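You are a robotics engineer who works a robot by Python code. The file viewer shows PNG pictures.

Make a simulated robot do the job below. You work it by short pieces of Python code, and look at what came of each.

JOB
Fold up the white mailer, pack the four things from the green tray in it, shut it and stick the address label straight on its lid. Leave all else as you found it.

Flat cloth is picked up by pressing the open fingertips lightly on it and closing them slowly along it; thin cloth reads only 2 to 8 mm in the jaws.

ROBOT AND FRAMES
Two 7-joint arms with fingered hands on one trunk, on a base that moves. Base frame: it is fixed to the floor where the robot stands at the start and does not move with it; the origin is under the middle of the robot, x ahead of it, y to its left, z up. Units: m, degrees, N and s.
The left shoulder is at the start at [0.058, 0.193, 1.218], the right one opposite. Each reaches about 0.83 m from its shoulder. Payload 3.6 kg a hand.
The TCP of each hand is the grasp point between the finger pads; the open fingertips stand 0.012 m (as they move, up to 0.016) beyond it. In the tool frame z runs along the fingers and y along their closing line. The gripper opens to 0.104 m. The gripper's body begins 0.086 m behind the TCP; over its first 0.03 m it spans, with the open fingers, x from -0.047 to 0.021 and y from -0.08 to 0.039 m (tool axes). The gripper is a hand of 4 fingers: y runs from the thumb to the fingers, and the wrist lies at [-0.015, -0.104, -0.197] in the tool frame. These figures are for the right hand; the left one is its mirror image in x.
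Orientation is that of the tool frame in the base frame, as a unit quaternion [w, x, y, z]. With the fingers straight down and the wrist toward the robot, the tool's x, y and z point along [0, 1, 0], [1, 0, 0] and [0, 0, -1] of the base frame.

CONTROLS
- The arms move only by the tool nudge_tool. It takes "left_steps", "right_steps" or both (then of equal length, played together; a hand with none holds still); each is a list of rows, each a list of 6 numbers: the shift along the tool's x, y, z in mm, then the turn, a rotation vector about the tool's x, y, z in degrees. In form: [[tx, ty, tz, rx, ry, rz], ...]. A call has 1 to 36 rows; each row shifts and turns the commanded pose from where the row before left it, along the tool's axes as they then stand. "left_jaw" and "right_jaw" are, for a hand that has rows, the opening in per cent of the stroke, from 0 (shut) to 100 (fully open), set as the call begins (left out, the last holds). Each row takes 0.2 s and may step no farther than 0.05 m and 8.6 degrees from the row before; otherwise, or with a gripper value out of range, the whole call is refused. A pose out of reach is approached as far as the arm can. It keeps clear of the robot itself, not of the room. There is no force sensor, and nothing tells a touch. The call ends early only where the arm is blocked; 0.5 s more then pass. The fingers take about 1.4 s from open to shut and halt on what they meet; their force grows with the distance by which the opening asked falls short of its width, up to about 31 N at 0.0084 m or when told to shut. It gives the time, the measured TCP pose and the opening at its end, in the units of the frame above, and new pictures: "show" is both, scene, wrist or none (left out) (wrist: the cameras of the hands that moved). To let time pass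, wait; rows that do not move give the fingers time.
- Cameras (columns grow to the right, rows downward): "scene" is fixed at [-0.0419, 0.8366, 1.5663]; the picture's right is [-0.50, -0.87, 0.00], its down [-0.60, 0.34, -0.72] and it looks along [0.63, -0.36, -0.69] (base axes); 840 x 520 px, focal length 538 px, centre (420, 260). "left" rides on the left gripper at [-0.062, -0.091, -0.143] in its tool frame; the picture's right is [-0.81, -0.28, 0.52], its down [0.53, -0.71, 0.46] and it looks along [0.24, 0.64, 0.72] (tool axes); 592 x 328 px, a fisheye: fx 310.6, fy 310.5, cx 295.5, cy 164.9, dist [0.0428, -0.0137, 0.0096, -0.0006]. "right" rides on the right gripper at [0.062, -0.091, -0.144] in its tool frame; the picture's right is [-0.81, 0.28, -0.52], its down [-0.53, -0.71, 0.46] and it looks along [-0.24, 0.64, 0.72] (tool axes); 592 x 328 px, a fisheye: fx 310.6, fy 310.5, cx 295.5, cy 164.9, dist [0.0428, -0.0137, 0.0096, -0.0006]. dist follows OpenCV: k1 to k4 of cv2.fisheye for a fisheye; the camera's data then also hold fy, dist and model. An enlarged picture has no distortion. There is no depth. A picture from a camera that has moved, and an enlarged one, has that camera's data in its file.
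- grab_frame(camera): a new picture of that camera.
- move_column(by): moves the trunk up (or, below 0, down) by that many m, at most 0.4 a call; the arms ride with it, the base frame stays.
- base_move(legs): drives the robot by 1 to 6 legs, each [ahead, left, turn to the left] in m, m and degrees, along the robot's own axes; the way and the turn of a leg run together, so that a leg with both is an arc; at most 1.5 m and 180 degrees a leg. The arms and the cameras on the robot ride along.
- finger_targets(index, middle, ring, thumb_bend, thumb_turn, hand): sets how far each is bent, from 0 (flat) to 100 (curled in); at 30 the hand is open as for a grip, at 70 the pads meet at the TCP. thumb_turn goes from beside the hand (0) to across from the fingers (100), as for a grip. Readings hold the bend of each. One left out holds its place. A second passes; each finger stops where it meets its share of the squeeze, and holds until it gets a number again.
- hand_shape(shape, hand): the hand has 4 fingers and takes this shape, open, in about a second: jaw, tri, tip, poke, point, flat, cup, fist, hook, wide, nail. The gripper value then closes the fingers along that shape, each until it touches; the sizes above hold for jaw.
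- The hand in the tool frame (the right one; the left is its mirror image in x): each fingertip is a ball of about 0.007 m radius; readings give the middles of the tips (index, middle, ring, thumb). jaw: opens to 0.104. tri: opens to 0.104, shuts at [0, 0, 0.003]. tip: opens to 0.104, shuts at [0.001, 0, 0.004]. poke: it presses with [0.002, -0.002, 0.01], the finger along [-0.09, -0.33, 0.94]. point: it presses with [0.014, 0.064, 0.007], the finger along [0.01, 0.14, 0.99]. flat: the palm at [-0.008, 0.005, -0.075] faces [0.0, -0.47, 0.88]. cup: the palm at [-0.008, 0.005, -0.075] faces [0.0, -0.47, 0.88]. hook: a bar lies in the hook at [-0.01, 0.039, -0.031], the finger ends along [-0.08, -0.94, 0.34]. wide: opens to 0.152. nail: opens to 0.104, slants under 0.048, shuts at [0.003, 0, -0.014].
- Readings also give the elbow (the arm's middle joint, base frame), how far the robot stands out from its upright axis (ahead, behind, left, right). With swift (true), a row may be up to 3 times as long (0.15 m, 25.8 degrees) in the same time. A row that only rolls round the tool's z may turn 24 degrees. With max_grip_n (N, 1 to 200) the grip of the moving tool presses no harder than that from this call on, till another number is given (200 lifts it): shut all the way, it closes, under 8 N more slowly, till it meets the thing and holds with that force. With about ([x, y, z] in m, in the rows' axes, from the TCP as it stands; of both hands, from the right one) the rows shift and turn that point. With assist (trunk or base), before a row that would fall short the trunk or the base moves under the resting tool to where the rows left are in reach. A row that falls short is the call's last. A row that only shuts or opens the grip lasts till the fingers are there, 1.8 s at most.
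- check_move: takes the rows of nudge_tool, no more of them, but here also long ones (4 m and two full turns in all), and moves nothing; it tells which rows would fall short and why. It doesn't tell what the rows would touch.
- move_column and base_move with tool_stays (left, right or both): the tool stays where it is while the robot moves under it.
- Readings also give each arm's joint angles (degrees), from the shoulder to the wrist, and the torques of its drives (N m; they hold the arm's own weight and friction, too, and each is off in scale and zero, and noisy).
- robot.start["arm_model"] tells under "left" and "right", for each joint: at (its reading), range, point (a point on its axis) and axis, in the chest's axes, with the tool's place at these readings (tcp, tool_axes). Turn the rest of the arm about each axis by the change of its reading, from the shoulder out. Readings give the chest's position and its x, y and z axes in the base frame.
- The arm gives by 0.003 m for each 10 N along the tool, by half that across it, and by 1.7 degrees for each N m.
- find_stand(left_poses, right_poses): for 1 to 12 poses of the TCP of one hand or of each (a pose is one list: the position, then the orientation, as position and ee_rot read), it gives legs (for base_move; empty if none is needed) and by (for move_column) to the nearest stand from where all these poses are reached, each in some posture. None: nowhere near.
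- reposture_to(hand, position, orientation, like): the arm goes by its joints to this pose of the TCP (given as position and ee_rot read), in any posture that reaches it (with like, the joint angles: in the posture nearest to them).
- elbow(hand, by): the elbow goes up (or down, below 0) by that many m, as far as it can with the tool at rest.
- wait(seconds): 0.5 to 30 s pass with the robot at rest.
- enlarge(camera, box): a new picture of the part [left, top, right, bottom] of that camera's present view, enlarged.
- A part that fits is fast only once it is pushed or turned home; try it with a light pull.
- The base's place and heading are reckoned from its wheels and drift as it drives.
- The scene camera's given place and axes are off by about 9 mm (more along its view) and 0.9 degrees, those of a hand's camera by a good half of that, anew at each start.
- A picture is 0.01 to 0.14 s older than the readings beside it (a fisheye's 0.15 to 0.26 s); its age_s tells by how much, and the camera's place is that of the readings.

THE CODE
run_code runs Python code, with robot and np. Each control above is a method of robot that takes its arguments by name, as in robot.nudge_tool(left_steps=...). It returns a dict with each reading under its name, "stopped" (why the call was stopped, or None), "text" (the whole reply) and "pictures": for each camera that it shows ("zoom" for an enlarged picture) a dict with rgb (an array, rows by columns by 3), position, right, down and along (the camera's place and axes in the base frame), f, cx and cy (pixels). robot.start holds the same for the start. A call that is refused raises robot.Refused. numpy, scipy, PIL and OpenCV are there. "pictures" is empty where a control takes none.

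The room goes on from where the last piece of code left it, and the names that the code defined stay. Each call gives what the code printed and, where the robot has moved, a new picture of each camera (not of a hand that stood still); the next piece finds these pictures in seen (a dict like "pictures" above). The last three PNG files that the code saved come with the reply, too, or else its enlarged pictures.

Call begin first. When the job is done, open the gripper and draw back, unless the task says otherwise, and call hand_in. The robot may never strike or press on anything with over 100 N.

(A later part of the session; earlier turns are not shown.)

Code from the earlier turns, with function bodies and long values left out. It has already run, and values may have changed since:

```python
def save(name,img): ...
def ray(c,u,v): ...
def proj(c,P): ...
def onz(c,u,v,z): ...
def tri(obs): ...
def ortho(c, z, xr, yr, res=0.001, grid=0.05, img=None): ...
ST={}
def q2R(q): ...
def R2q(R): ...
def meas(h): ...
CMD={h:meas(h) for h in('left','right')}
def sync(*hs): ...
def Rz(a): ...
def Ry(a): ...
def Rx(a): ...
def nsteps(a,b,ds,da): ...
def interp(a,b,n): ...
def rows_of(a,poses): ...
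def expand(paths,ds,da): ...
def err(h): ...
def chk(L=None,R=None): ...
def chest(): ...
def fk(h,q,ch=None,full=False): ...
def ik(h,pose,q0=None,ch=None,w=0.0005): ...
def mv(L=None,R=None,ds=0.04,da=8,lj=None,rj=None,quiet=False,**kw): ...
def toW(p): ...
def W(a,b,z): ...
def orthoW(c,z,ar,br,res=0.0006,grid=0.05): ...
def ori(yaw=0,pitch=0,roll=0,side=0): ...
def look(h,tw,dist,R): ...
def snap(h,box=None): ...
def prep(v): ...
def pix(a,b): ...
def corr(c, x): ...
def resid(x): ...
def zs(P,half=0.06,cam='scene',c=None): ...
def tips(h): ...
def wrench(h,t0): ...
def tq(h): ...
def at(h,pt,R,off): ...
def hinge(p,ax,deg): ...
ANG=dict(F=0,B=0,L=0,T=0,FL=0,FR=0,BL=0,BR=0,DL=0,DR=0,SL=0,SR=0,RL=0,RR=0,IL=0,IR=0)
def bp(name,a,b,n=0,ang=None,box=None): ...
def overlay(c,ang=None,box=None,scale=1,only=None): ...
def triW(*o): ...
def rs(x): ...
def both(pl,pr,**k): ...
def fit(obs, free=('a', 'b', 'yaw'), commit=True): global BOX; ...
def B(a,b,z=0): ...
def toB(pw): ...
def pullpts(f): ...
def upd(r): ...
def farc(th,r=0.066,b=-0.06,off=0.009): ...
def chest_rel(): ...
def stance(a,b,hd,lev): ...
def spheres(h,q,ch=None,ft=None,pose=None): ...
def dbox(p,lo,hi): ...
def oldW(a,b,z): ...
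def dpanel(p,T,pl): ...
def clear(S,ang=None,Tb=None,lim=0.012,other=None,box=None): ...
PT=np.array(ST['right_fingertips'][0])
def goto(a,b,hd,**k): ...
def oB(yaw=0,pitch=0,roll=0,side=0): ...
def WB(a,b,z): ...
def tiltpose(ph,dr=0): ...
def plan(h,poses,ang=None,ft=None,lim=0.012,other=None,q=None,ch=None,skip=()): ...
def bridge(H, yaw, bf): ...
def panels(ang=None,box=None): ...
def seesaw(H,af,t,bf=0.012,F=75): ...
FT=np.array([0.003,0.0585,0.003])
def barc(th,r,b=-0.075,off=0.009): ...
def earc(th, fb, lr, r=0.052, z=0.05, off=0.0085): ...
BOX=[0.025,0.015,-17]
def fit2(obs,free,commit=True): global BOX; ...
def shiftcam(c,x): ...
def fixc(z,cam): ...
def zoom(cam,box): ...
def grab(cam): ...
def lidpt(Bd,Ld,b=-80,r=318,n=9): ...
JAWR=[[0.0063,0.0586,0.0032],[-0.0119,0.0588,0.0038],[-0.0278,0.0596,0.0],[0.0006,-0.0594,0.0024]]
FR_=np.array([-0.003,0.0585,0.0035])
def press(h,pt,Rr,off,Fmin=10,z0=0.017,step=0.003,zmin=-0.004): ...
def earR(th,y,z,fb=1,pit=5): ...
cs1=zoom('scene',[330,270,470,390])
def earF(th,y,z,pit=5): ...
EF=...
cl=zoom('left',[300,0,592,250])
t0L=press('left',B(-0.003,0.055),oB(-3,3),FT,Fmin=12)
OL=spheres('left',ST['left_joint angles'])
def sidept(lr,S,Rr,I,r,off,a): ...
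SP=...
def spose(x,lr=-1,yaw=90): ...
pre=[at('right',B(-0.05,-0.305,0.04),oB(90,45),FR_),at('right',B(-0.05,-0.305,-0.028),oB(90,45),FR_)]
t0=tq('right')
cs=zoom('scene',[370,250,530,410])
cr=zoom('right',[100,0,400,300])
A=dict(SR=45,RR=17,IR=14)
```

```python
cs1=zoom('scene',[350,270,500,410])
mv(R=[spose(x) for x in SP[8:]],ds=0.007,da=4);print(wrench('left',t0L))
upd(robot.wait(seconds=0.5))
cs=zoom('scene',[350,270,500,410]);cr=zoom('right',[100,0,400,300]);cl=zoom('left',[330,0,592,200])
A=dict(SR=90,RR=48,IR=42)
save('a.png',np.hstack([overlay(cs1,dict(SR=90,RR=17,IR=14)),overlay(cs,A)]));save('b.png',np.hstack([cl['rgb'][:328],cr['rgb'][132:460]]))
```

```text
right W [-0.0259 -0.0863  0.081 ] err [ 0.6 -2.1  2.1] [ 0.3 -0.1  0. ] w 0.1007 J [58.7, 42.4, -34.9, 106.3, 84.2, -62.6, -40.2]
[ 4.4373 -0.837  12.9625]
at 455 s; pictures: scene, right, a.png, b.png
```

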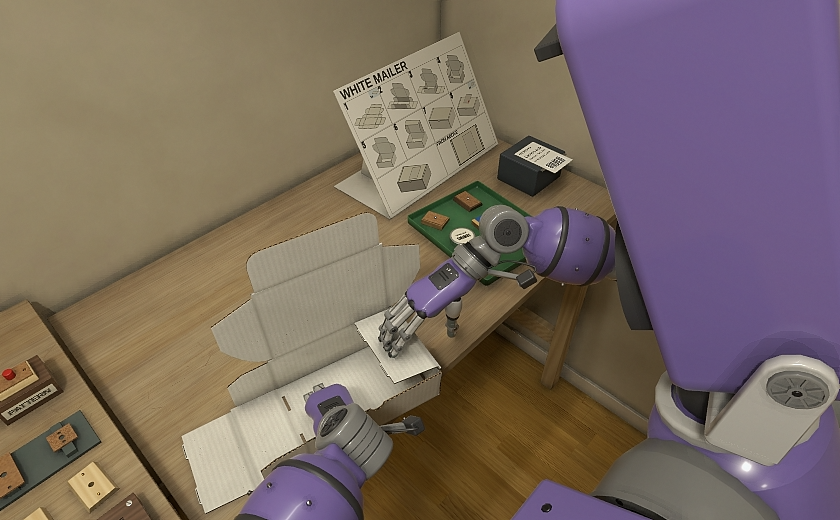

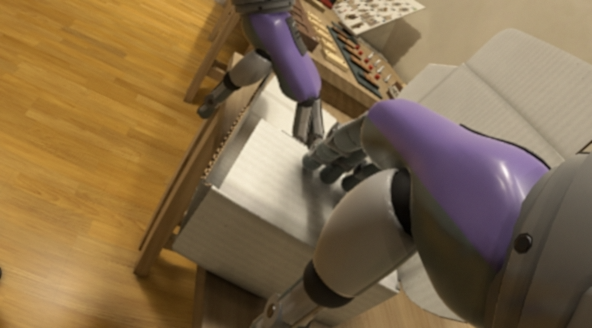

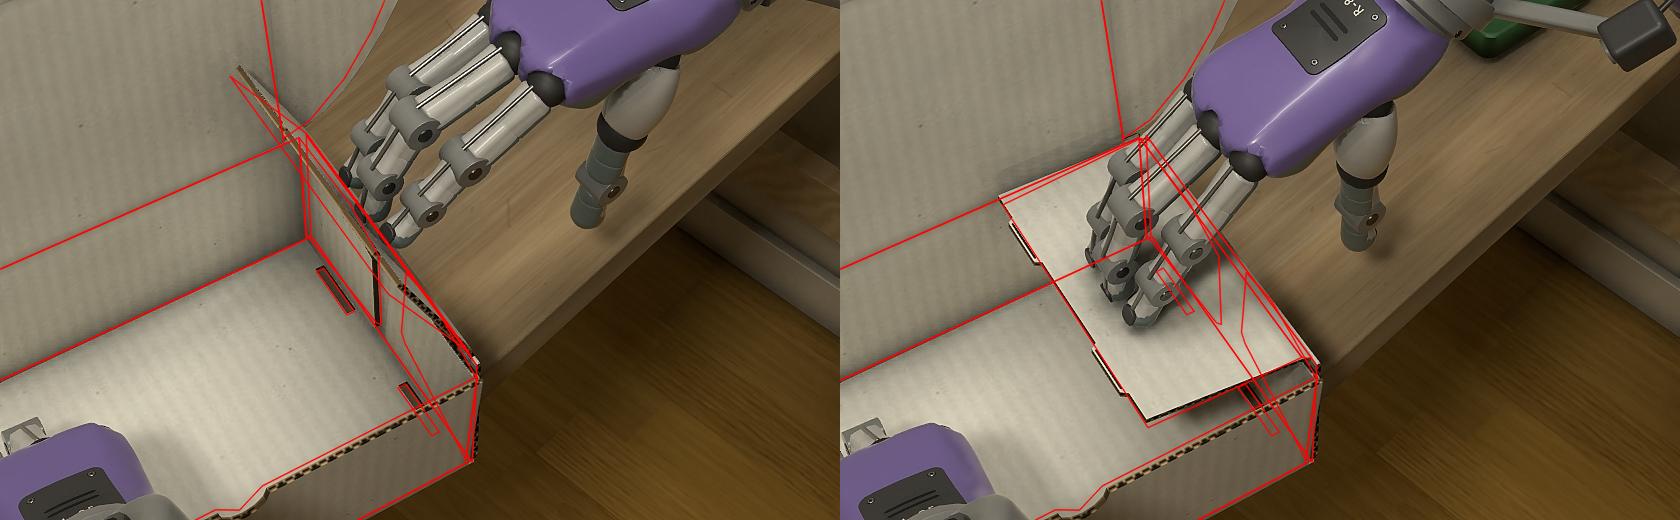

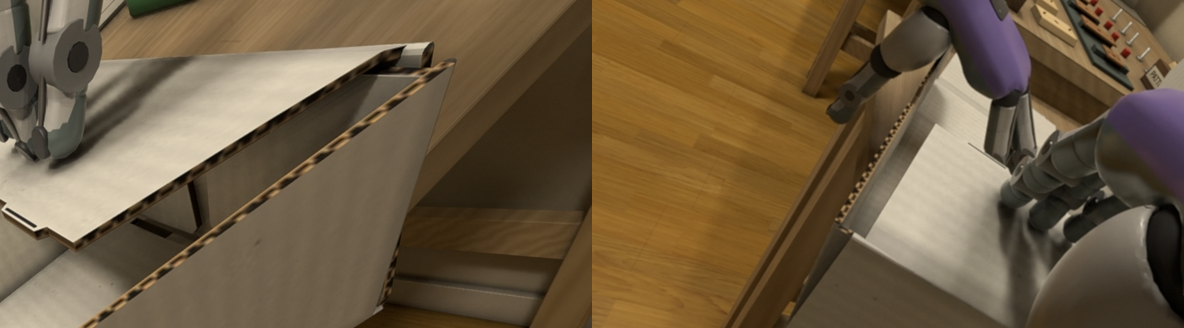

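```python
def rollpose(Rr,I,pitch,sep,lr=-1,r=55,a=-0.012):
    h='right' if lr<0 else 'left';off=np.array([-0.003*-lr,sep/2-0.0005,0.0035])
    return at(h,sidept(lr,90,Rr,I,r,9,a),oB(-lr*90,pitch),off),float(np.clip((sep-0.015)/0.104*100,0,100))
RO=[(48,42,15,.106),(48,42,15,.092),(50,44,15,.080),(54,48,14,.074),(59,53,12,.073),(64,58,10,.070),(69,63,8,.066),(73,68,6,.060),(77,73,4,.053),(80,77,3,.046)]
for x in RO:
    ps,j=rollpose(*x);mv(R=ps,rj=j,ds=0.005,da=4,quiet=True)
    T=np.array([toB(t) for t in tips('right')]);print(x,np.round(T[1]*1000),np.round(T[3]*1000),wrench('left',t0L))
upd(robot.wait(seconds=0.5))
cs=zoom('scene',[370,300,470,410]);cl=zoom('left',[400,0,592,130])
A=dict(SR=90,RR=80,IR=77)
save('a.png',overlay(cs,A));save('b.png',cl['rgb'])
```

```text
(48, 42, 15, 0.106) [ -4. -57.  92.] [ -15. -151.   65.] [ 3.6289 -0.6474 13.3288]
(48, 42, 15, 0.092) [ -5. -59.  92.] [ -16. -139.   70.] [ 3.1777 -0.336  14.1224]
(50, 44, 15, 0.08) [ -3. -56.  87.] [ -14. -131.   69.] [ 3.7899 -0.117  13.6512]
(54, 48, 14, 0.074) [ -4. -57.  80.] [ -15. -128.   63.] [ 3.6344 -0.2982 14.2622]
(59, 53, 12, 0.073) [ -2. -56.  70.] [ -14. -128.   56.] [ 4.5536 -0.4485 12.3863]
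(64, 58, 10, 0.07) [ -3. -59.  62.] [ -14. -129.   49.] [ 3.5945 -0.3489 14.0434]
(69, 63, 8, 0.066) [ -4. -61.  50.] [ -16. -127.   42.] [ 3.5241  0.0899 13.7979]
(73, 68, 6, 0.06) [ -4. -68.  44.] [ -17. -127.   38.] [ 3.4395 -0.4647 13.6661]
(77, 73, 4, 0.053) [ -4. -74.  37.] [ -16. -123.   36.] [ 3.8182 -0.7145 13.6434]
(80, 77, 3, 0.046) [ -5. -83.  34.] [ -17. -123.   33.] [ 3.8813 -0.3319 13.7402]
at 469 s; pictures: scene, right, a.png, b.png
```

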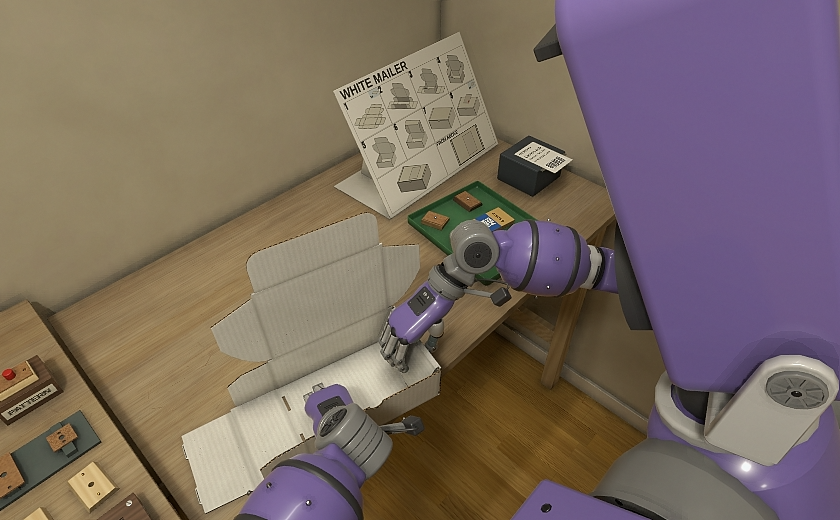

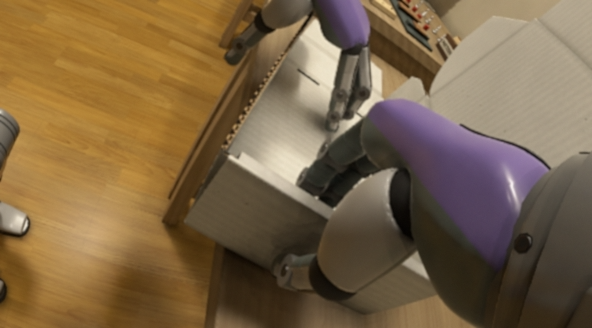

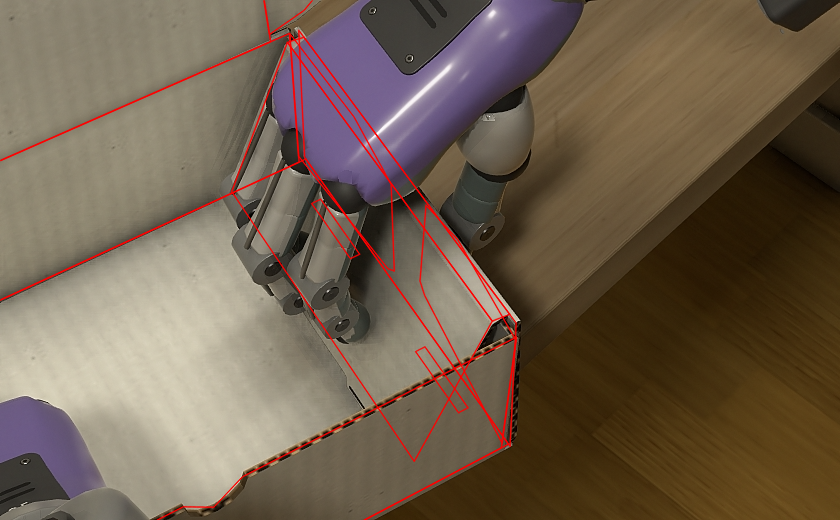

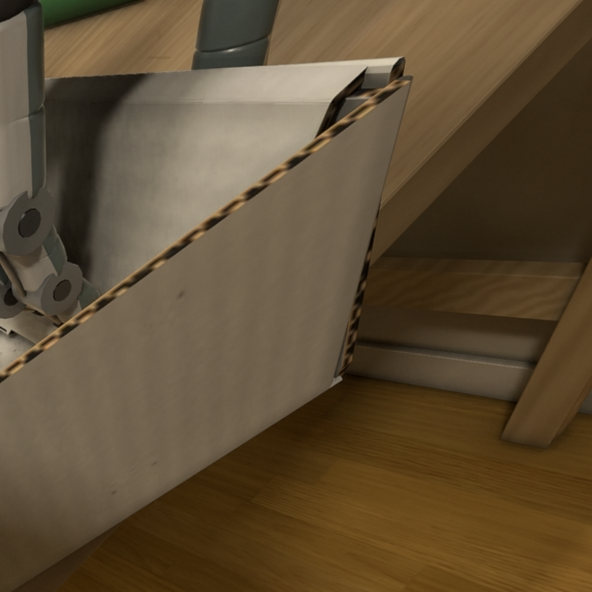

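```python
for x in [(84,81,2,.038),(87,85,1,.031),(89,88,0,.026)]:
    ps,j=rollpose(*x);mv(R=ps,rj=j,ds=0.005,da=4,quiet=True)
    T=np.array([toB(t) for t in tips('right')]);print(x,np.round(T[1]*1000),np.round(T[3]*1000),wrench('left',t0L),ST['right_width'])
mv(R=(WB(-0.009,-0.1125,0.024),oB(90,0)),rj=0,max_grip_n=25,quiet=True);upd(robot.wait(seconds=1))
T=np.array([toB(t) for t in tips('right')]);print(np.round(T*1000),ST['right_width'])
cs1=zoom('scene',[370,300,470,410])
mv(R=CMD['right'],rj=20,quiet=True);upd(robot.wait(seconds=0.7))
mv(R=CMD['right'],rj=40,quiet=True);upd(robot.wait(seconds=0.7))
cs=zoom('scene',[370,300,470,410])
A=dict(SR=90,RR=90,IR=90)
save('a.png',np.hstack([cs1['rgb'],cs['rgb']]))
```

```text
(84, 81, 2, 0.038) [ -4. -86.  30.] [ -15. -120.   29.] [ 3.5988 -0.5418 14.02  ] 0.0262
(87, 85, 1, 0.031) [ -5. -87.  31.] [ -16. -120.   31.] [ 4.4908 -0.7457 12.8539] 0.0213
(89, 88, 0, 0.026) [ -3. -92.  30.] [ -14. -121.   31.] [ 3.9197 -0.5658 13.6265] 0.0192
[[ -17. -101.   27.]
 [  -1. -100.   28.]
 [  16.  -99.   32.]
 [ -12. -119.   30.]] 0.0141
at 481 s; pictures: scene, right, a.png
```

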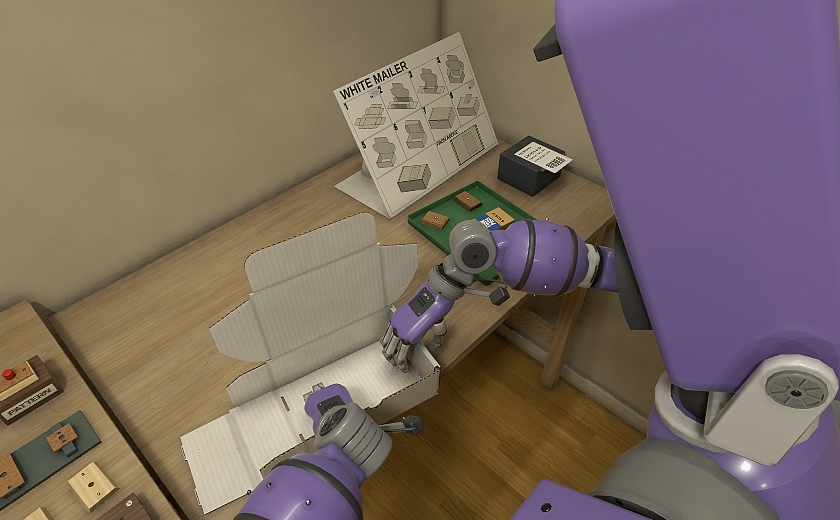

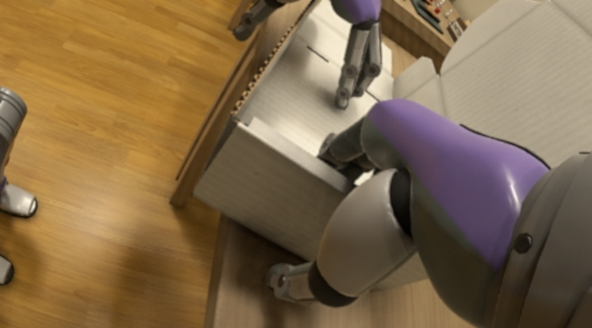

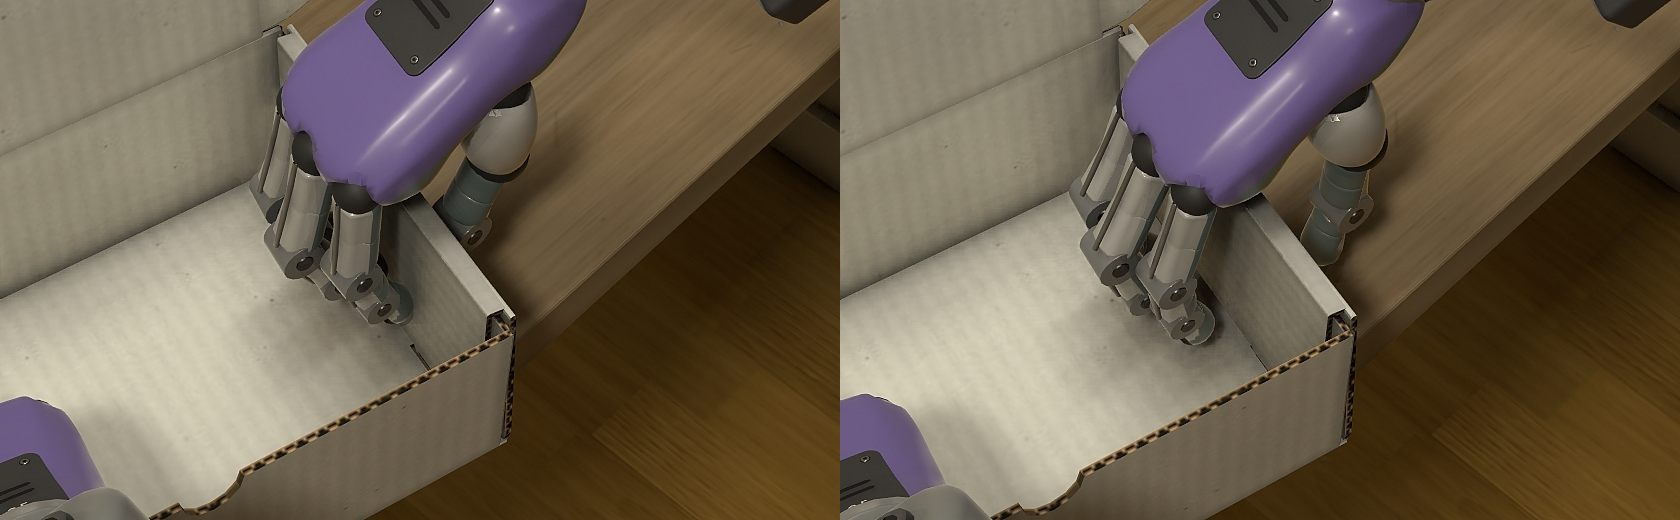

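```python
ANG.update(SR=90,RR=90,IR=90,FR=90,BR=90)
mv(R=[(WB(-0.009,-0.1125,0.11),oB(90,0)),(WB(-0.03,-0.2,0.17),oB(80,10))],ds=0.02,max_grip_n=200)
upd(robot.wait(seconds=0.7))
cs=zoom('scene',[375,305,455,400]);cs2=zoom('scene',[170,190,520,520]);cr=zoom('right',[0,0,330,328])
save('a.png',cs['rgb']);save('b.png',np.hstack([overlay(cs2),overlay(cr)[:520]]))
```

```text
right W [-0.062  -0.1676  0.1715] err [ 0.5 -3.4  1.5] [ 0.1 -0.1 -0.1] w 0.0416 J [56.9, 59.2, -22.2, 121.9, 88.7, -67.7, -22.4]
at 488 s; pictures: scene, right, a.png, b.png
```

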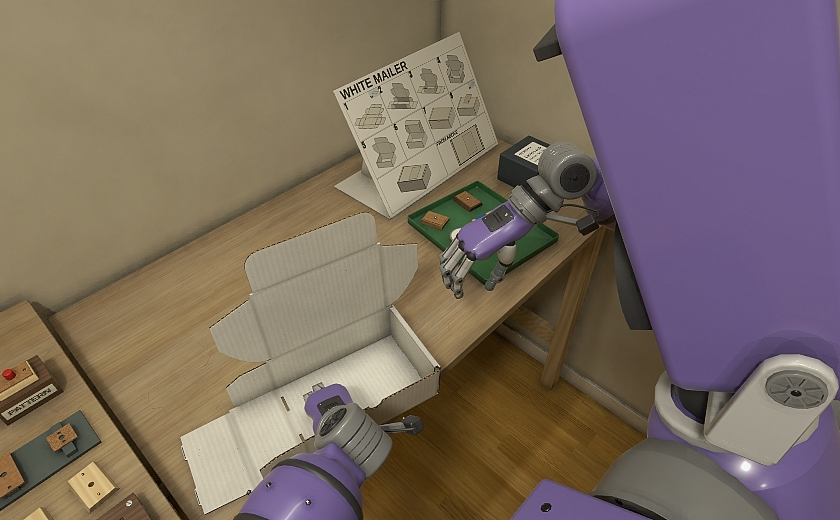

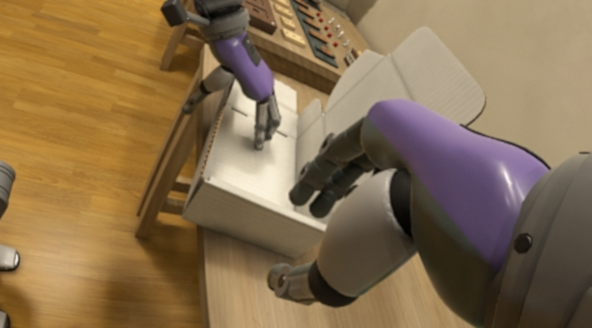

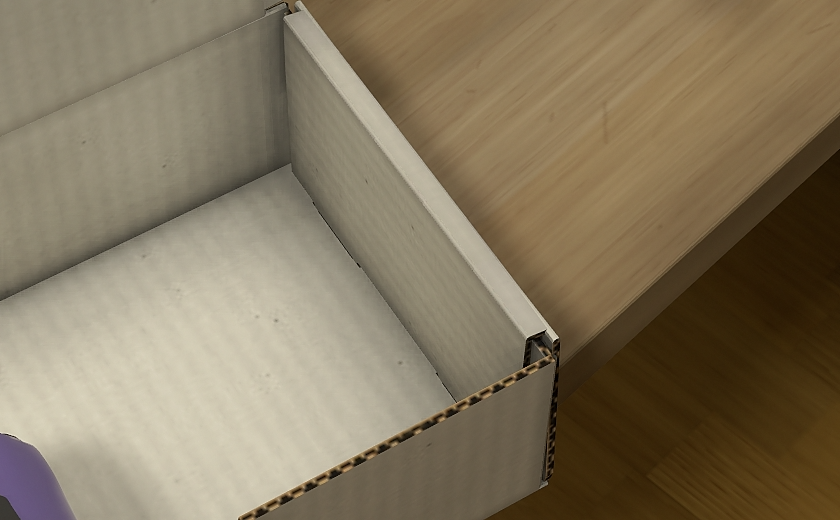

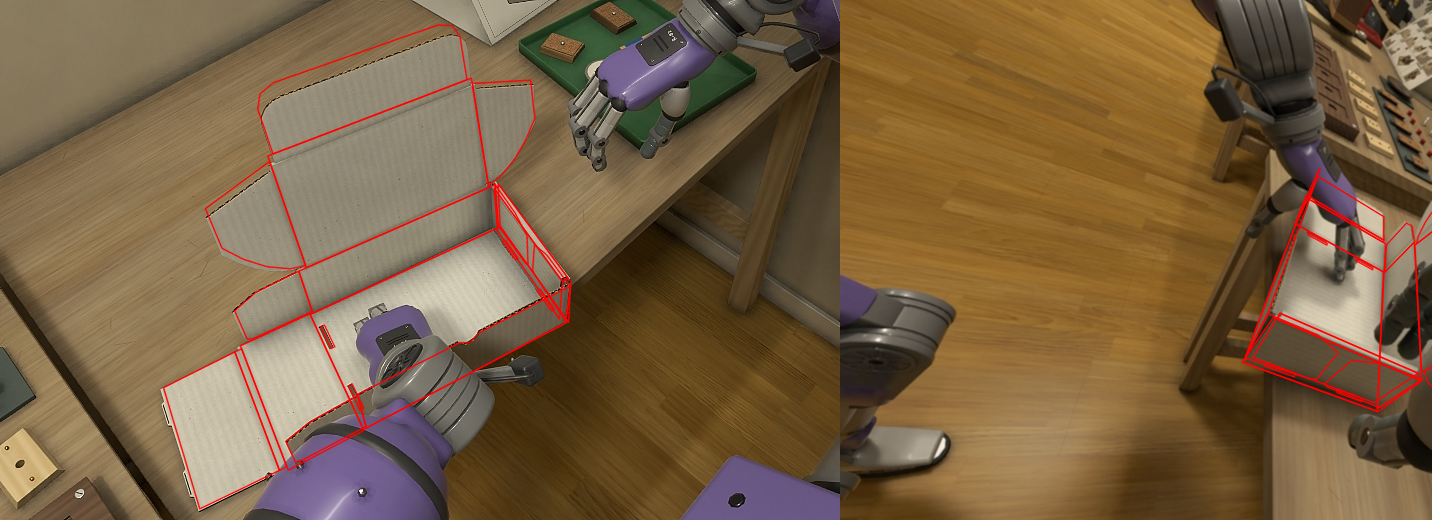

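```python
mv(L=at('left',B(-0.003,0.055,0.06),oB(-3,3),FT),ds=0.015,quiet=True)
mv(L=(WB(-0.077,0.0,0.062),oB(-8,3)),lj=60,ds=0.015)
mv(R=(W(-0.08,-0.2,0.2),ori(30,10)),rj=100)
goto(-0.50,-0.12,0,tool_stays='left')
print(toB(toW(meas('left')[0])))
mv(L=(WB(-0.077,0.0,0.057),oB(-8,3)),lj=30,ds=0.015);upd(robot.wait(seconds=0.7))
mv(L=CMD['left'],lj=0,max_grip_n=10,quiet=True);upd(robot.wait(seconds=1.0));print(ST['left_fingertips'])
b0=list(BOX);path=[]
for f in np.linspace(0.1,1,10):
    BOX=[b0[0]+(0.023-b0[0])*f+0.006*np.sin(np.pi*f),b0[1]+(-0.14-b0[1])*f,b0[2]+(16-b0[2])*f]
    path.append((WB(-0.077,0.0,0.058),oB(-8,3)))
mv(L=path,ds=0.01,da=3)
mv(L=CMD['left'],lj=50,max_grip_n=200,quiet=True);upd(robot.wait(seconds=1))
mv(L=[(WB(-0.077,0.0,0.12),oB(-10,3)),(WB(-0.05,0.14,0.2),oB(-40,5))],ds=0.02)
upd(robot.wait(seconds=0.6))
cs=zoom('scene',[230,150,580,480]);cl=zoom('left',[262,0,592,328]);cr=zoom('right',[0,0,330,328])
save('a.png',np.hstack([overlay(cl),overlay(cr)]));save('b.png',overlay(cs))
```

```text
left W [-0.0512  0.0421  0.0627] err [-0.5  0.9  0.7] [ 0.1 -0.2  0.3] w 0.0601 J [88.5, 43.4, -84.7, 126.6, 27.9, -70.6, 64.6]
right W [-0.0802 -0.2016  0.201 ] err [ 0.3 -1.6  1. ] [ 0.2 -0.1 -0.1] w 0.1007 J [45.1, 73.4, -12.2, 140.9, 64.2, -62.4, 26.2]
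base None [-0.4996 -0.1231 -0.7804] -0.09089201746504827
[-0.0773 -0.0014  0.0624]
left W [-0.0505  0.0402  0.0567] err [ 0.7 -0.7 -0.3] [-0.1 -0.2  0.3] w 0.0411 J [87.3, 65.7, -83.9, 129.0, 33.9, -52.9, 54.1]
[[-0.0063, 0.0036, 0.0041], [0.0109, 0.0021, 0.0041], [0.0268, -0.0001, 0.0001], [-0.0001, -0.0097, 0.0028]]
left W [-0.0517 -0.1614  0.0589] err [-0.6 -0.4  0.9] [ 0.2 -0.1 -0.3] w 0.0 J [84.1, 15.1, -83.0, 114.2, 17.4, -105.8, 92.2]
left W [-0.065  -0.0196  0.2036] err [-1.1 -0.7  3.6] [ 0.1 -0.2 -0.3] w 0.0511 J [92.1, 54.3, -59.3, 140.0, 52.1, -82.6, 53.9]
at 515 s; pictures: scene, right, left, a.png, b.png
```

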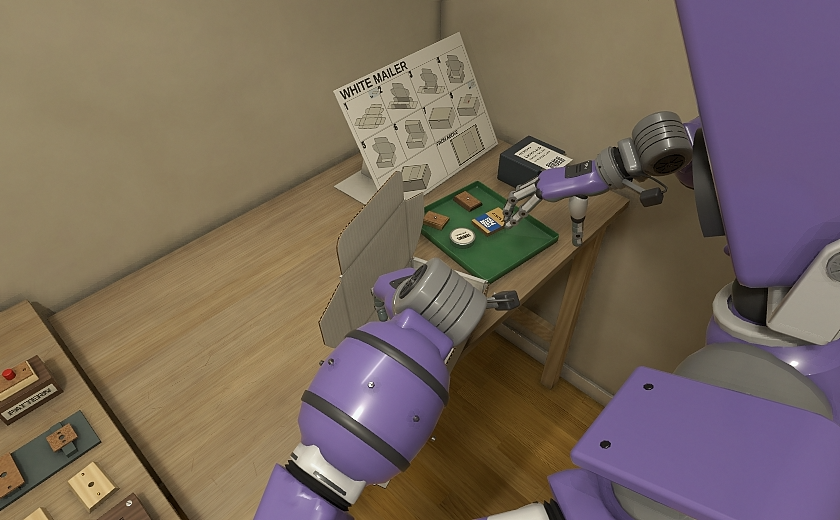

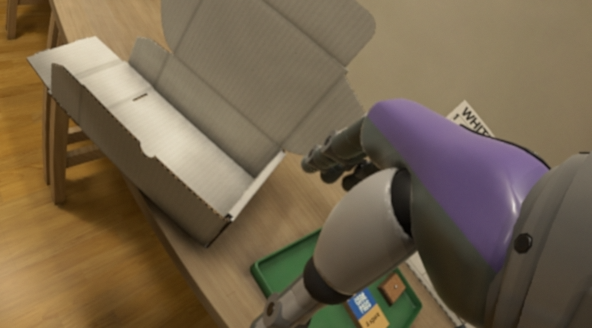

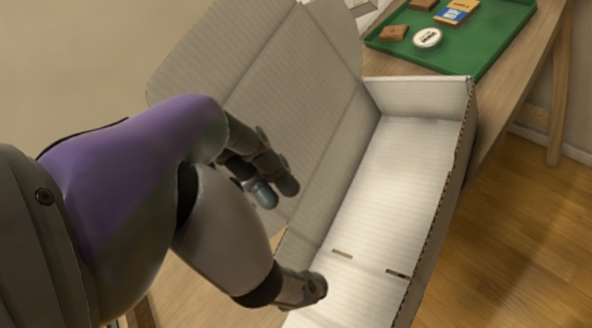

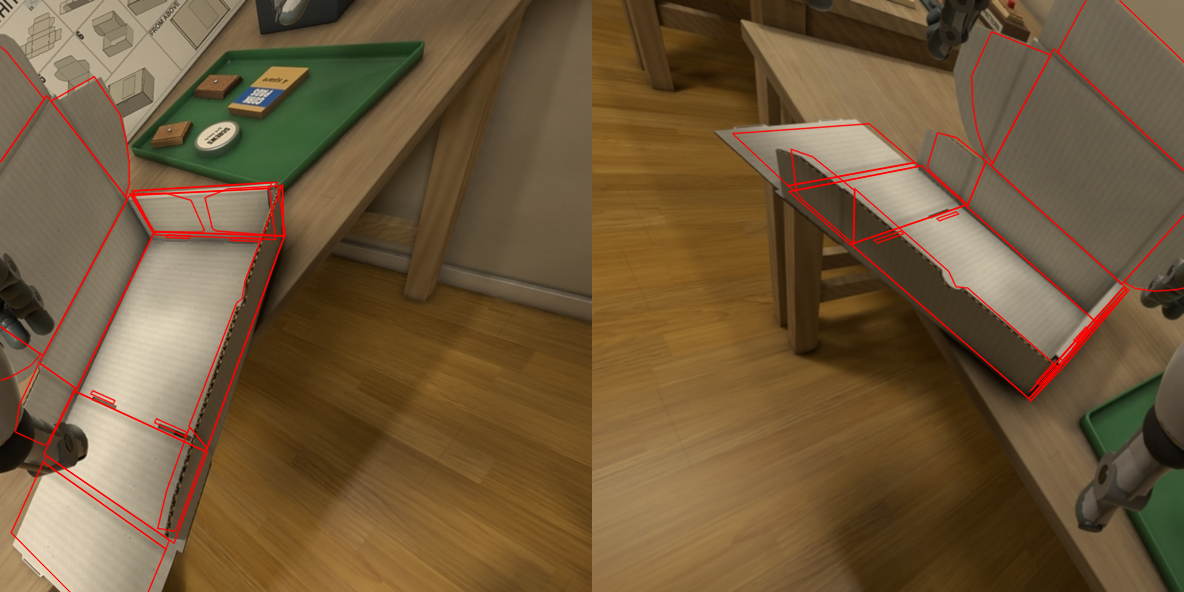

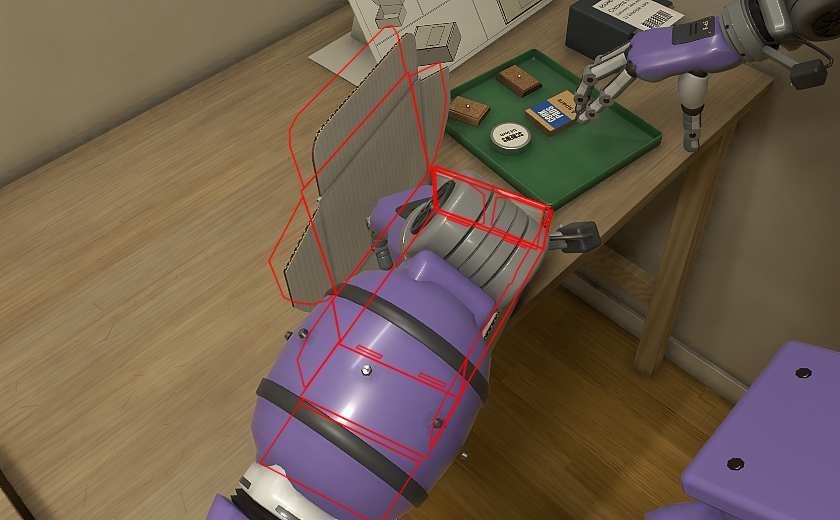

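```python
ob=[(cl,'base',39,109.5,104,403),(cl,'base',-39,109.5,176,434),(cl,'SR',-75,-191,283,186),(cl,'DR',263,-171,101,79),(cl,'L',292.5,-105,51,96),(cr,'base',39,109.5,350,213),(cr,'IL',-68,270.5,124,131),(cr,'IL',68,270.5,272,121),(cr,'FL',-131,182.5,186,150),(cr,'BL',131,182.5,333,130),(cr,'DL',263,171,383,33),(cr,'base',-74,-116,440,398),(cs,'DL',263,171,285,268),(cs,'L',292.5,105,320,198),(cs,'DR',263,-171,450,62)]
fit(ob,('a','b','yaw','F','B','L','DL','DR'))
upd(robot.hand_shape(shape='point',hand='left'));upd(robot.finger_targets(index=5,hand='left'));upd(robot.wait(seconds=1));print(ST['left_fingertips'])
PTL=np.array(ST['left_fingertips'][0]);FTR=np.array([-0.003,0.0585,0.003])
hold=[at('right',B(-0.01,-0.045,0.12),oB(3,3),FTR),at('right',B(-0.005,-0.045,0.02),oB(3,3),FTR)]
qR=plan('right',hold,ft=JAWR);OR=spheres('right',qR,ft=JAWR)
def earL(th,y,z,fb=1,pit=5): return at('left',earc(th,fb,1,r=0.054,z=z),oB(-y,pit,0,-10*max(0,1-th/80)*(fb>0)),PTL)
E=[(-14,96,.024),(0,96,.023),(15,95,.023),(30,94,.024),(45,92,.026),(60,90,.028),(75,88,.03),(90,85,.03),(105,82,.03),(118,80,.03),(127,78,.03)]
apL=[at('left',B(-0.02,0.24,0.16),oB(-70,10),PTL),at('left',B(0.09,0.22,0.12),oB(-90,10),PTL),at('left',B(0.10,0.20,0.06),oB(-94,6),PTL)]
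plan('left',apL+[earL(*e) for e in E[::2]],ang=[None]*3+[dict(BL=max(0,e[0])) for e in E[::2]],other=OR,lim=0.015,skip=('idxtip-BL',))
```

```text
fit {'a': 18.0, 'b': -139.1, 'yaw': 16.9, 'F': 84.1, 'B': 96.8, 'L': -16.3, 'DL': -1.2, 'DR': -1.8} res [2.4 2.7 4.8 3.2 5.1 2.6 3.9 4.3 0.6 2.2 6.4 5.  3.4 5.3 5.7]
[[-0.0106, 0.0906, -0.019], [0.0092, -0.0071, -0.0578], [0.0245, -0.0097, -0.0623], [-0.0178, 0.0313, -0.0271]]
  r 0 [65, 38, -44, 130, 32, -89, 40]  {}
  r 1 [55, 38, -49, 120, 21, -73, 39]  {'midtip-base': 9, 'idxtip-base': 10}
  l 0 [74, 98, -66, 125, 118, -30, -48]  {}
  l 1 [84, 63, -62, 76, 122, -66, -76]  {}
  l 2 [84, 54, -64, 65, 117, -68, -82]  {}
  l 3 [88, 39, -68, 45, 117, -78, -82]  {}
  l 4 [82, 49, -67, 64, 116, -68, -76]  {'idx-BL': 5, 'idxtip-SL': 13}
  l 5 [78, 57, -68, 82, 113, -57, -68]  {'idx-BL': 5}
  l 6 [77, 61, -70, 95, 105, -46, -56]  {'idx-BL': 5}
  l 7 [78, 61, -74, 102, 93, -38, -38]  {'idx-BL': 3}
  l 8 [80, 59, -76, 103, 84, -36, -26]  {'idx-BL': 2, 'palm-DL': 12}
at 519 s; pictures: scene, left
```

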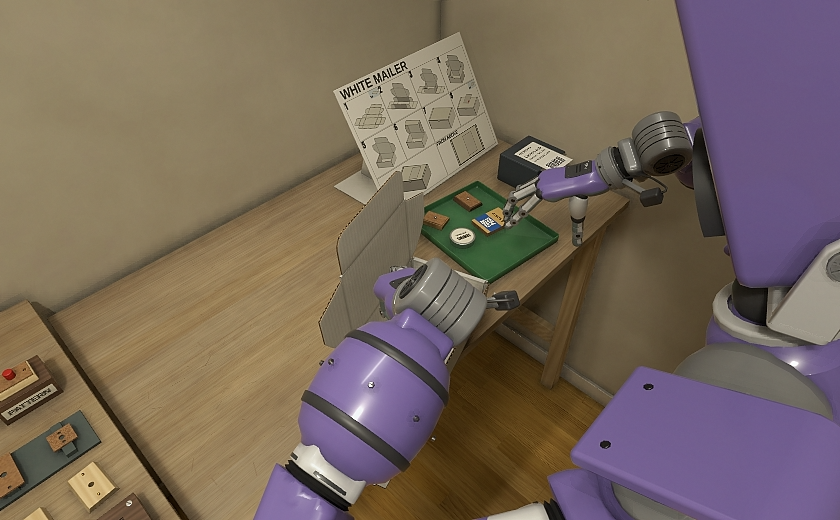

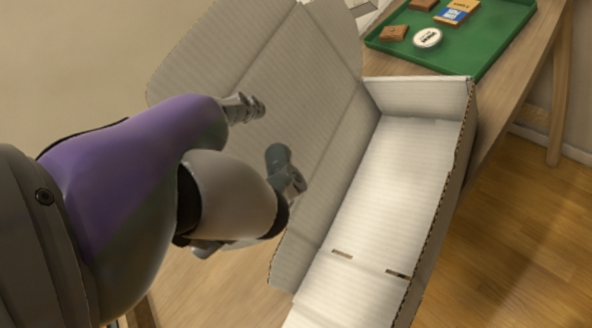

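```python
ANG.update(B=90,L=-6,DL=0,DR=0)
mv(L=apL[0],ds=0.025)
mv(R=hold,ds=0.02)
t0=press('right',B(-0.005,-0.045),oB(3,3),FTR,Fmin=12)
upd(robot.wait(seconds=0.5))
cs=zoom('scene',[280,160,520,450]);cl=zoom('left',[262,0,592,328]);cr=zoom('right',[0,0,330,328])
save('a.png',np.hstack([overlay(cl),overlay(cr)]));save('b.png',overlay(cs))
```

```text
left W [-0.1123  0.1583  0.1275] err [ 2.  -1.   1.9] [-0.1  0.  -0.5] w 0.0464 J [74.8, 97.9, -66.9, 124.7, 118.2, -30.8, -48.2]
right W [-0.0302 -0.2005  0.0189] err [-0.4  0.1 -1. ] [-0.4 -0.1 -0. ] w 0.1007 J [53.6, 36.6, -47.9, 120.1, 20.3, -73.6, 37.6]
press right z 0.002 F [ 0.8425 -1.7423 12.3288] tips z [0.0117 0.0102 0.0147 0.003 ]
at 529 s; pictures: scene, right, left, a.png, b.png
```

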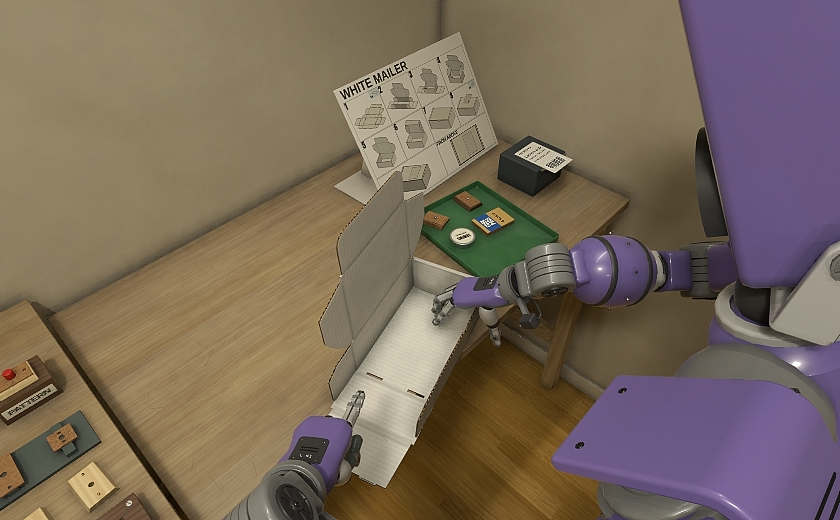

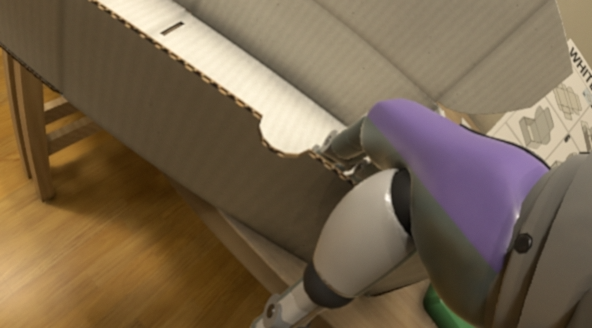

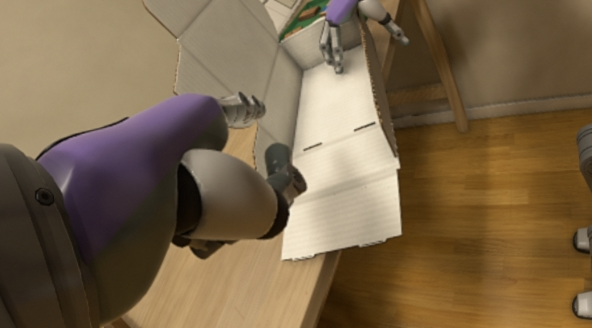

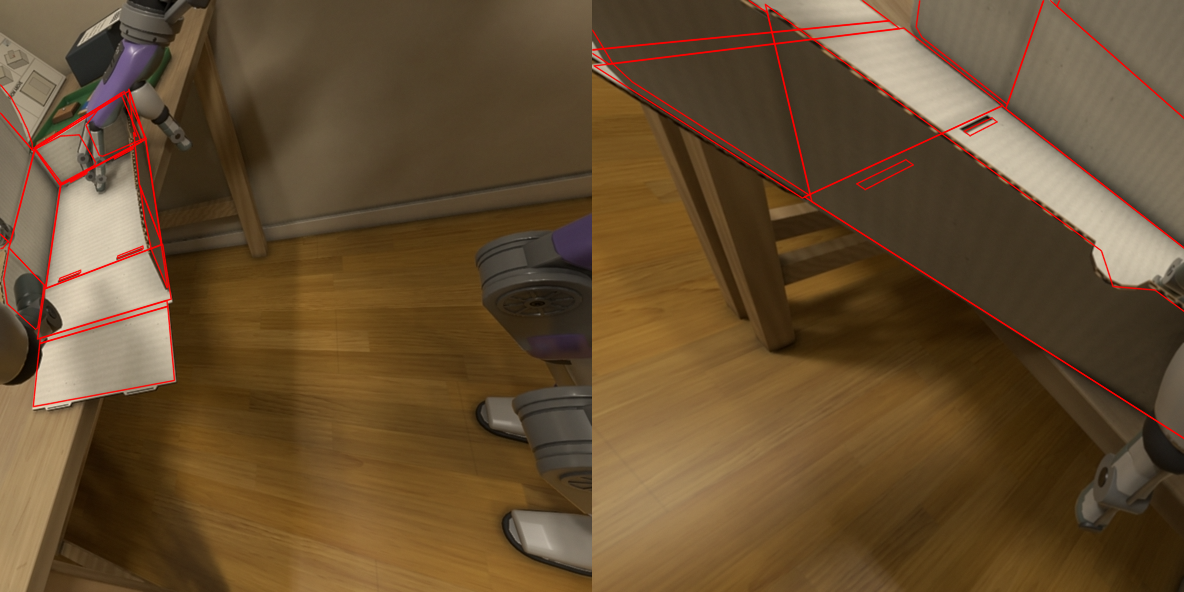

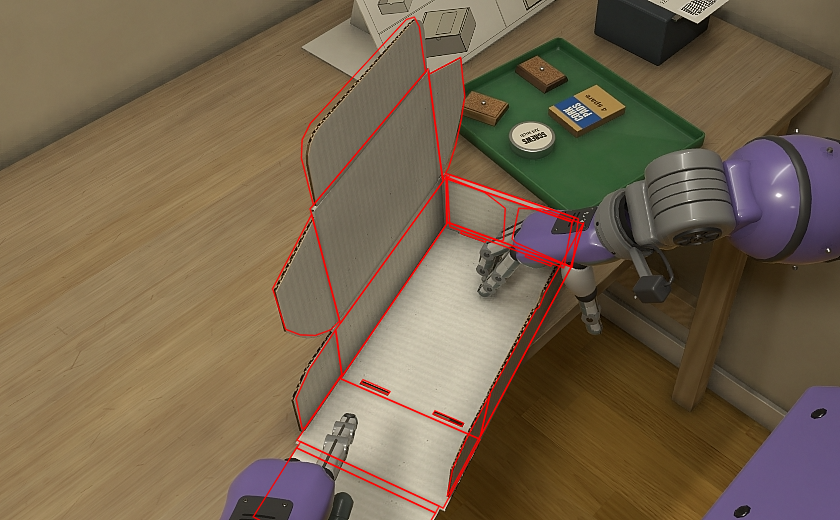

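```python
apL=[at('left',B(0.085,0.22,0.10),oB(-90,10),PTL),at('left',B(0.097,0.20,0.05),oB(-94,6),PTL)]
mv(L=apL+[earL(*E[0])],ds=0.02);print(toB(tips('left')[0]),toB(earc(-14,1,1,r=0.054,z=0.024)))
mv(L=[earL(*e) for e in E[1:5]],ds=0.006,da=4);print(wrench('right',t0))
upd(robot.wait(seconds=0.5))
cs=zoom('scene',[290,320,420,450]);cl=zoom('left',[200,0,500,300])
save('a.png',np.hstack([overlay(cs,dict(BL=45)),overlay(cl,dict(BL=45))[:520]]))
```

```text
left W [ 0.0484  0.1307 -0.0043] err [-0.8 -2.5  0.1] [ 0.3 -0.1 -0.4] w 0.0464 J [88.8, 38.5, -69.6, 42.9, 117.6, -78.0, -83.3]
[0.0925 0.1618 0.0238] [0.0953 0.1633 0.024 ]
left W [-0.0032  0.1115  0.0007] err [-1.1 -0.2  2.3] [-0.  -0.1 -0.3] w 0.0474 J [81.6, 57.1, -71.5, 80.9, 115.2, -56.1, -69.2]
[ 0.1459 -1.579  12.3835]
at 536 s; pictures: scene, left, a.png
```

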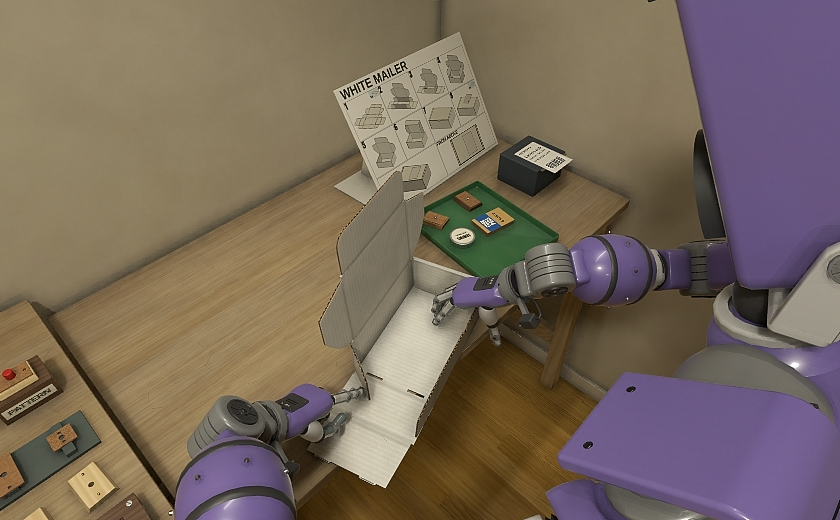

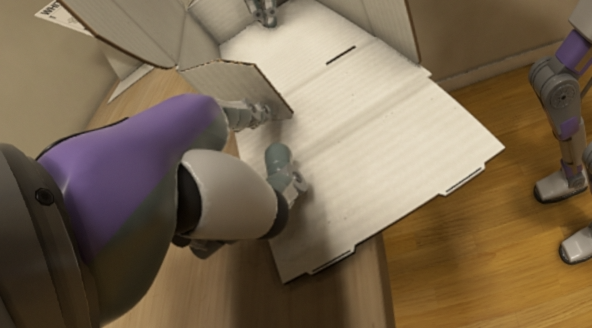

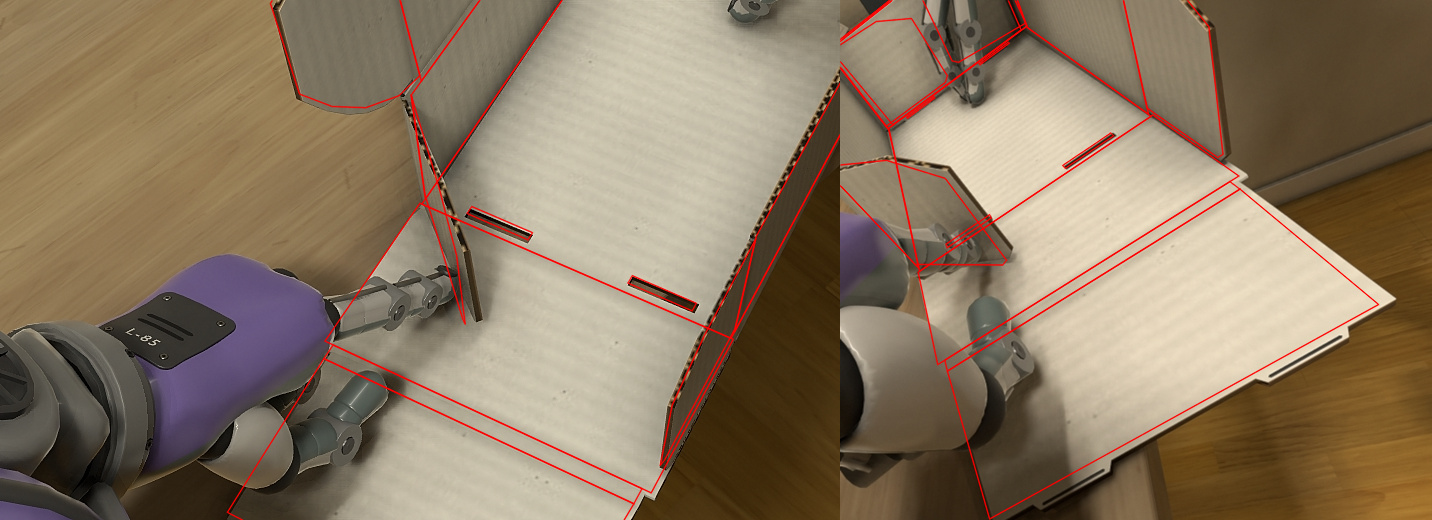

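```python
E[-1]=(125,78,.03)
mv(L=[earL(*e) for e in E[5:]],ds=0.006,da=4);print(wrench('right',t0))
upd(robot.wait(seconds=0.7))
mv(L=[earL(110,80,.03),earL(90,82,.03),earL(70,84,.035),earL(50,84,.045)],ds=0.008,da=4)
ANG['BL']=87
def earFL(th,y,z,pit=5): return at('left',earc(th,-1,1,r=0.054,z=z),oB(-y,pit),PTL)
ap=[at('left',B(0.0,0.207,0.045),oB(-80,5),PTL),at('left',B(-0.098,0.207,0.035),oB(-66,5),PTL)]
OR=spheres('right',ST['right_joint angles'])
plan('left',ap+[earFL(*e) for e in EF[::3]],ang=[None]*2+[dict(FL=max(0,e[0])) for e in EF[::3]],other=OR,lim=0.015,skip=('idxtip-FL',))
mv(L=ap+[earFL(*EF[0])],ds=0.02);print(toB(tips('left')[0]))
mv(L=[earFL(*e) for e in EF[1:5]],ds=0.006,da=4);print(wrench('right',t0))
upd(robot.wait(seconds=0.5))
cs=zoom('scene',[320,330,450,470]);cl=zoom('left',[150,0,450,300])
save('a.png',np.hstack([overlay(cs,dict(FL=45)),overlay(cl,dict(FL=45))[:520]]))
```

```text
left W [-0.0172  0.0354  0.0037] err [ 0.5 -0.5  0.5] [ 0.2 -0.3 -0.4] w 0.0421 J [82.2, 59.0, -79.0, 102.6, 86.1, -35.0, -28.1]
[ 1.1601 -1.6648 11.4689]
left W [-0.0155  0.1055  0.018 ] err [0.8 1.2 0.5] [ 0.1 -0.3 -0.2] w 0.0423 J [80.5, 63.0, -71.9, 92.5, 109.8, -47.4, -55.6]
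  l 0 [74, 77, -72, 106, 109, -36, -56]  {}
  l 1 [64, 90, -83, 134, 40, -17, 17]  {}
  l 2 [63, 81, -82, 136, 18, -29, 40]  {}
  l 3 [70, 79, -84, 129, 36, -25, 26]  {'idx-FL': 6, 'idxtip-SL': 9}
  l 4 [83, 72, -90, 119, 65, -25, -2]  {'idx-FL': 7, 'idxtip-SL': 12}
  l 5 [90, 62, -92, 108, 92, -30, -34]  {'idx-FL': 5, 'idxtip-base': 13}
left W [-0.1798  0.0582 -0.0026] err [-0.4  0.2  0.2] [ 0.4 -0.1 -0.2] w 0.0423 J [61.2, 80.4, -81.3, 136.0, 18.2, -28.5, 40.1]
[-0.1047  0.1642  0.0193]
left W [-0.121   0.0723 -0.0034] err [ 0.1  0.9 -1.6] [ 0.5 -0.3 -0.3] w 0.042 J [72.7, 76.5, -83.9, 125.5, 44.9, -25.0, 16.6]
[ 3.7436 -0.6    10.1365]
at 550 s; pictures: scene, left, a.png
```

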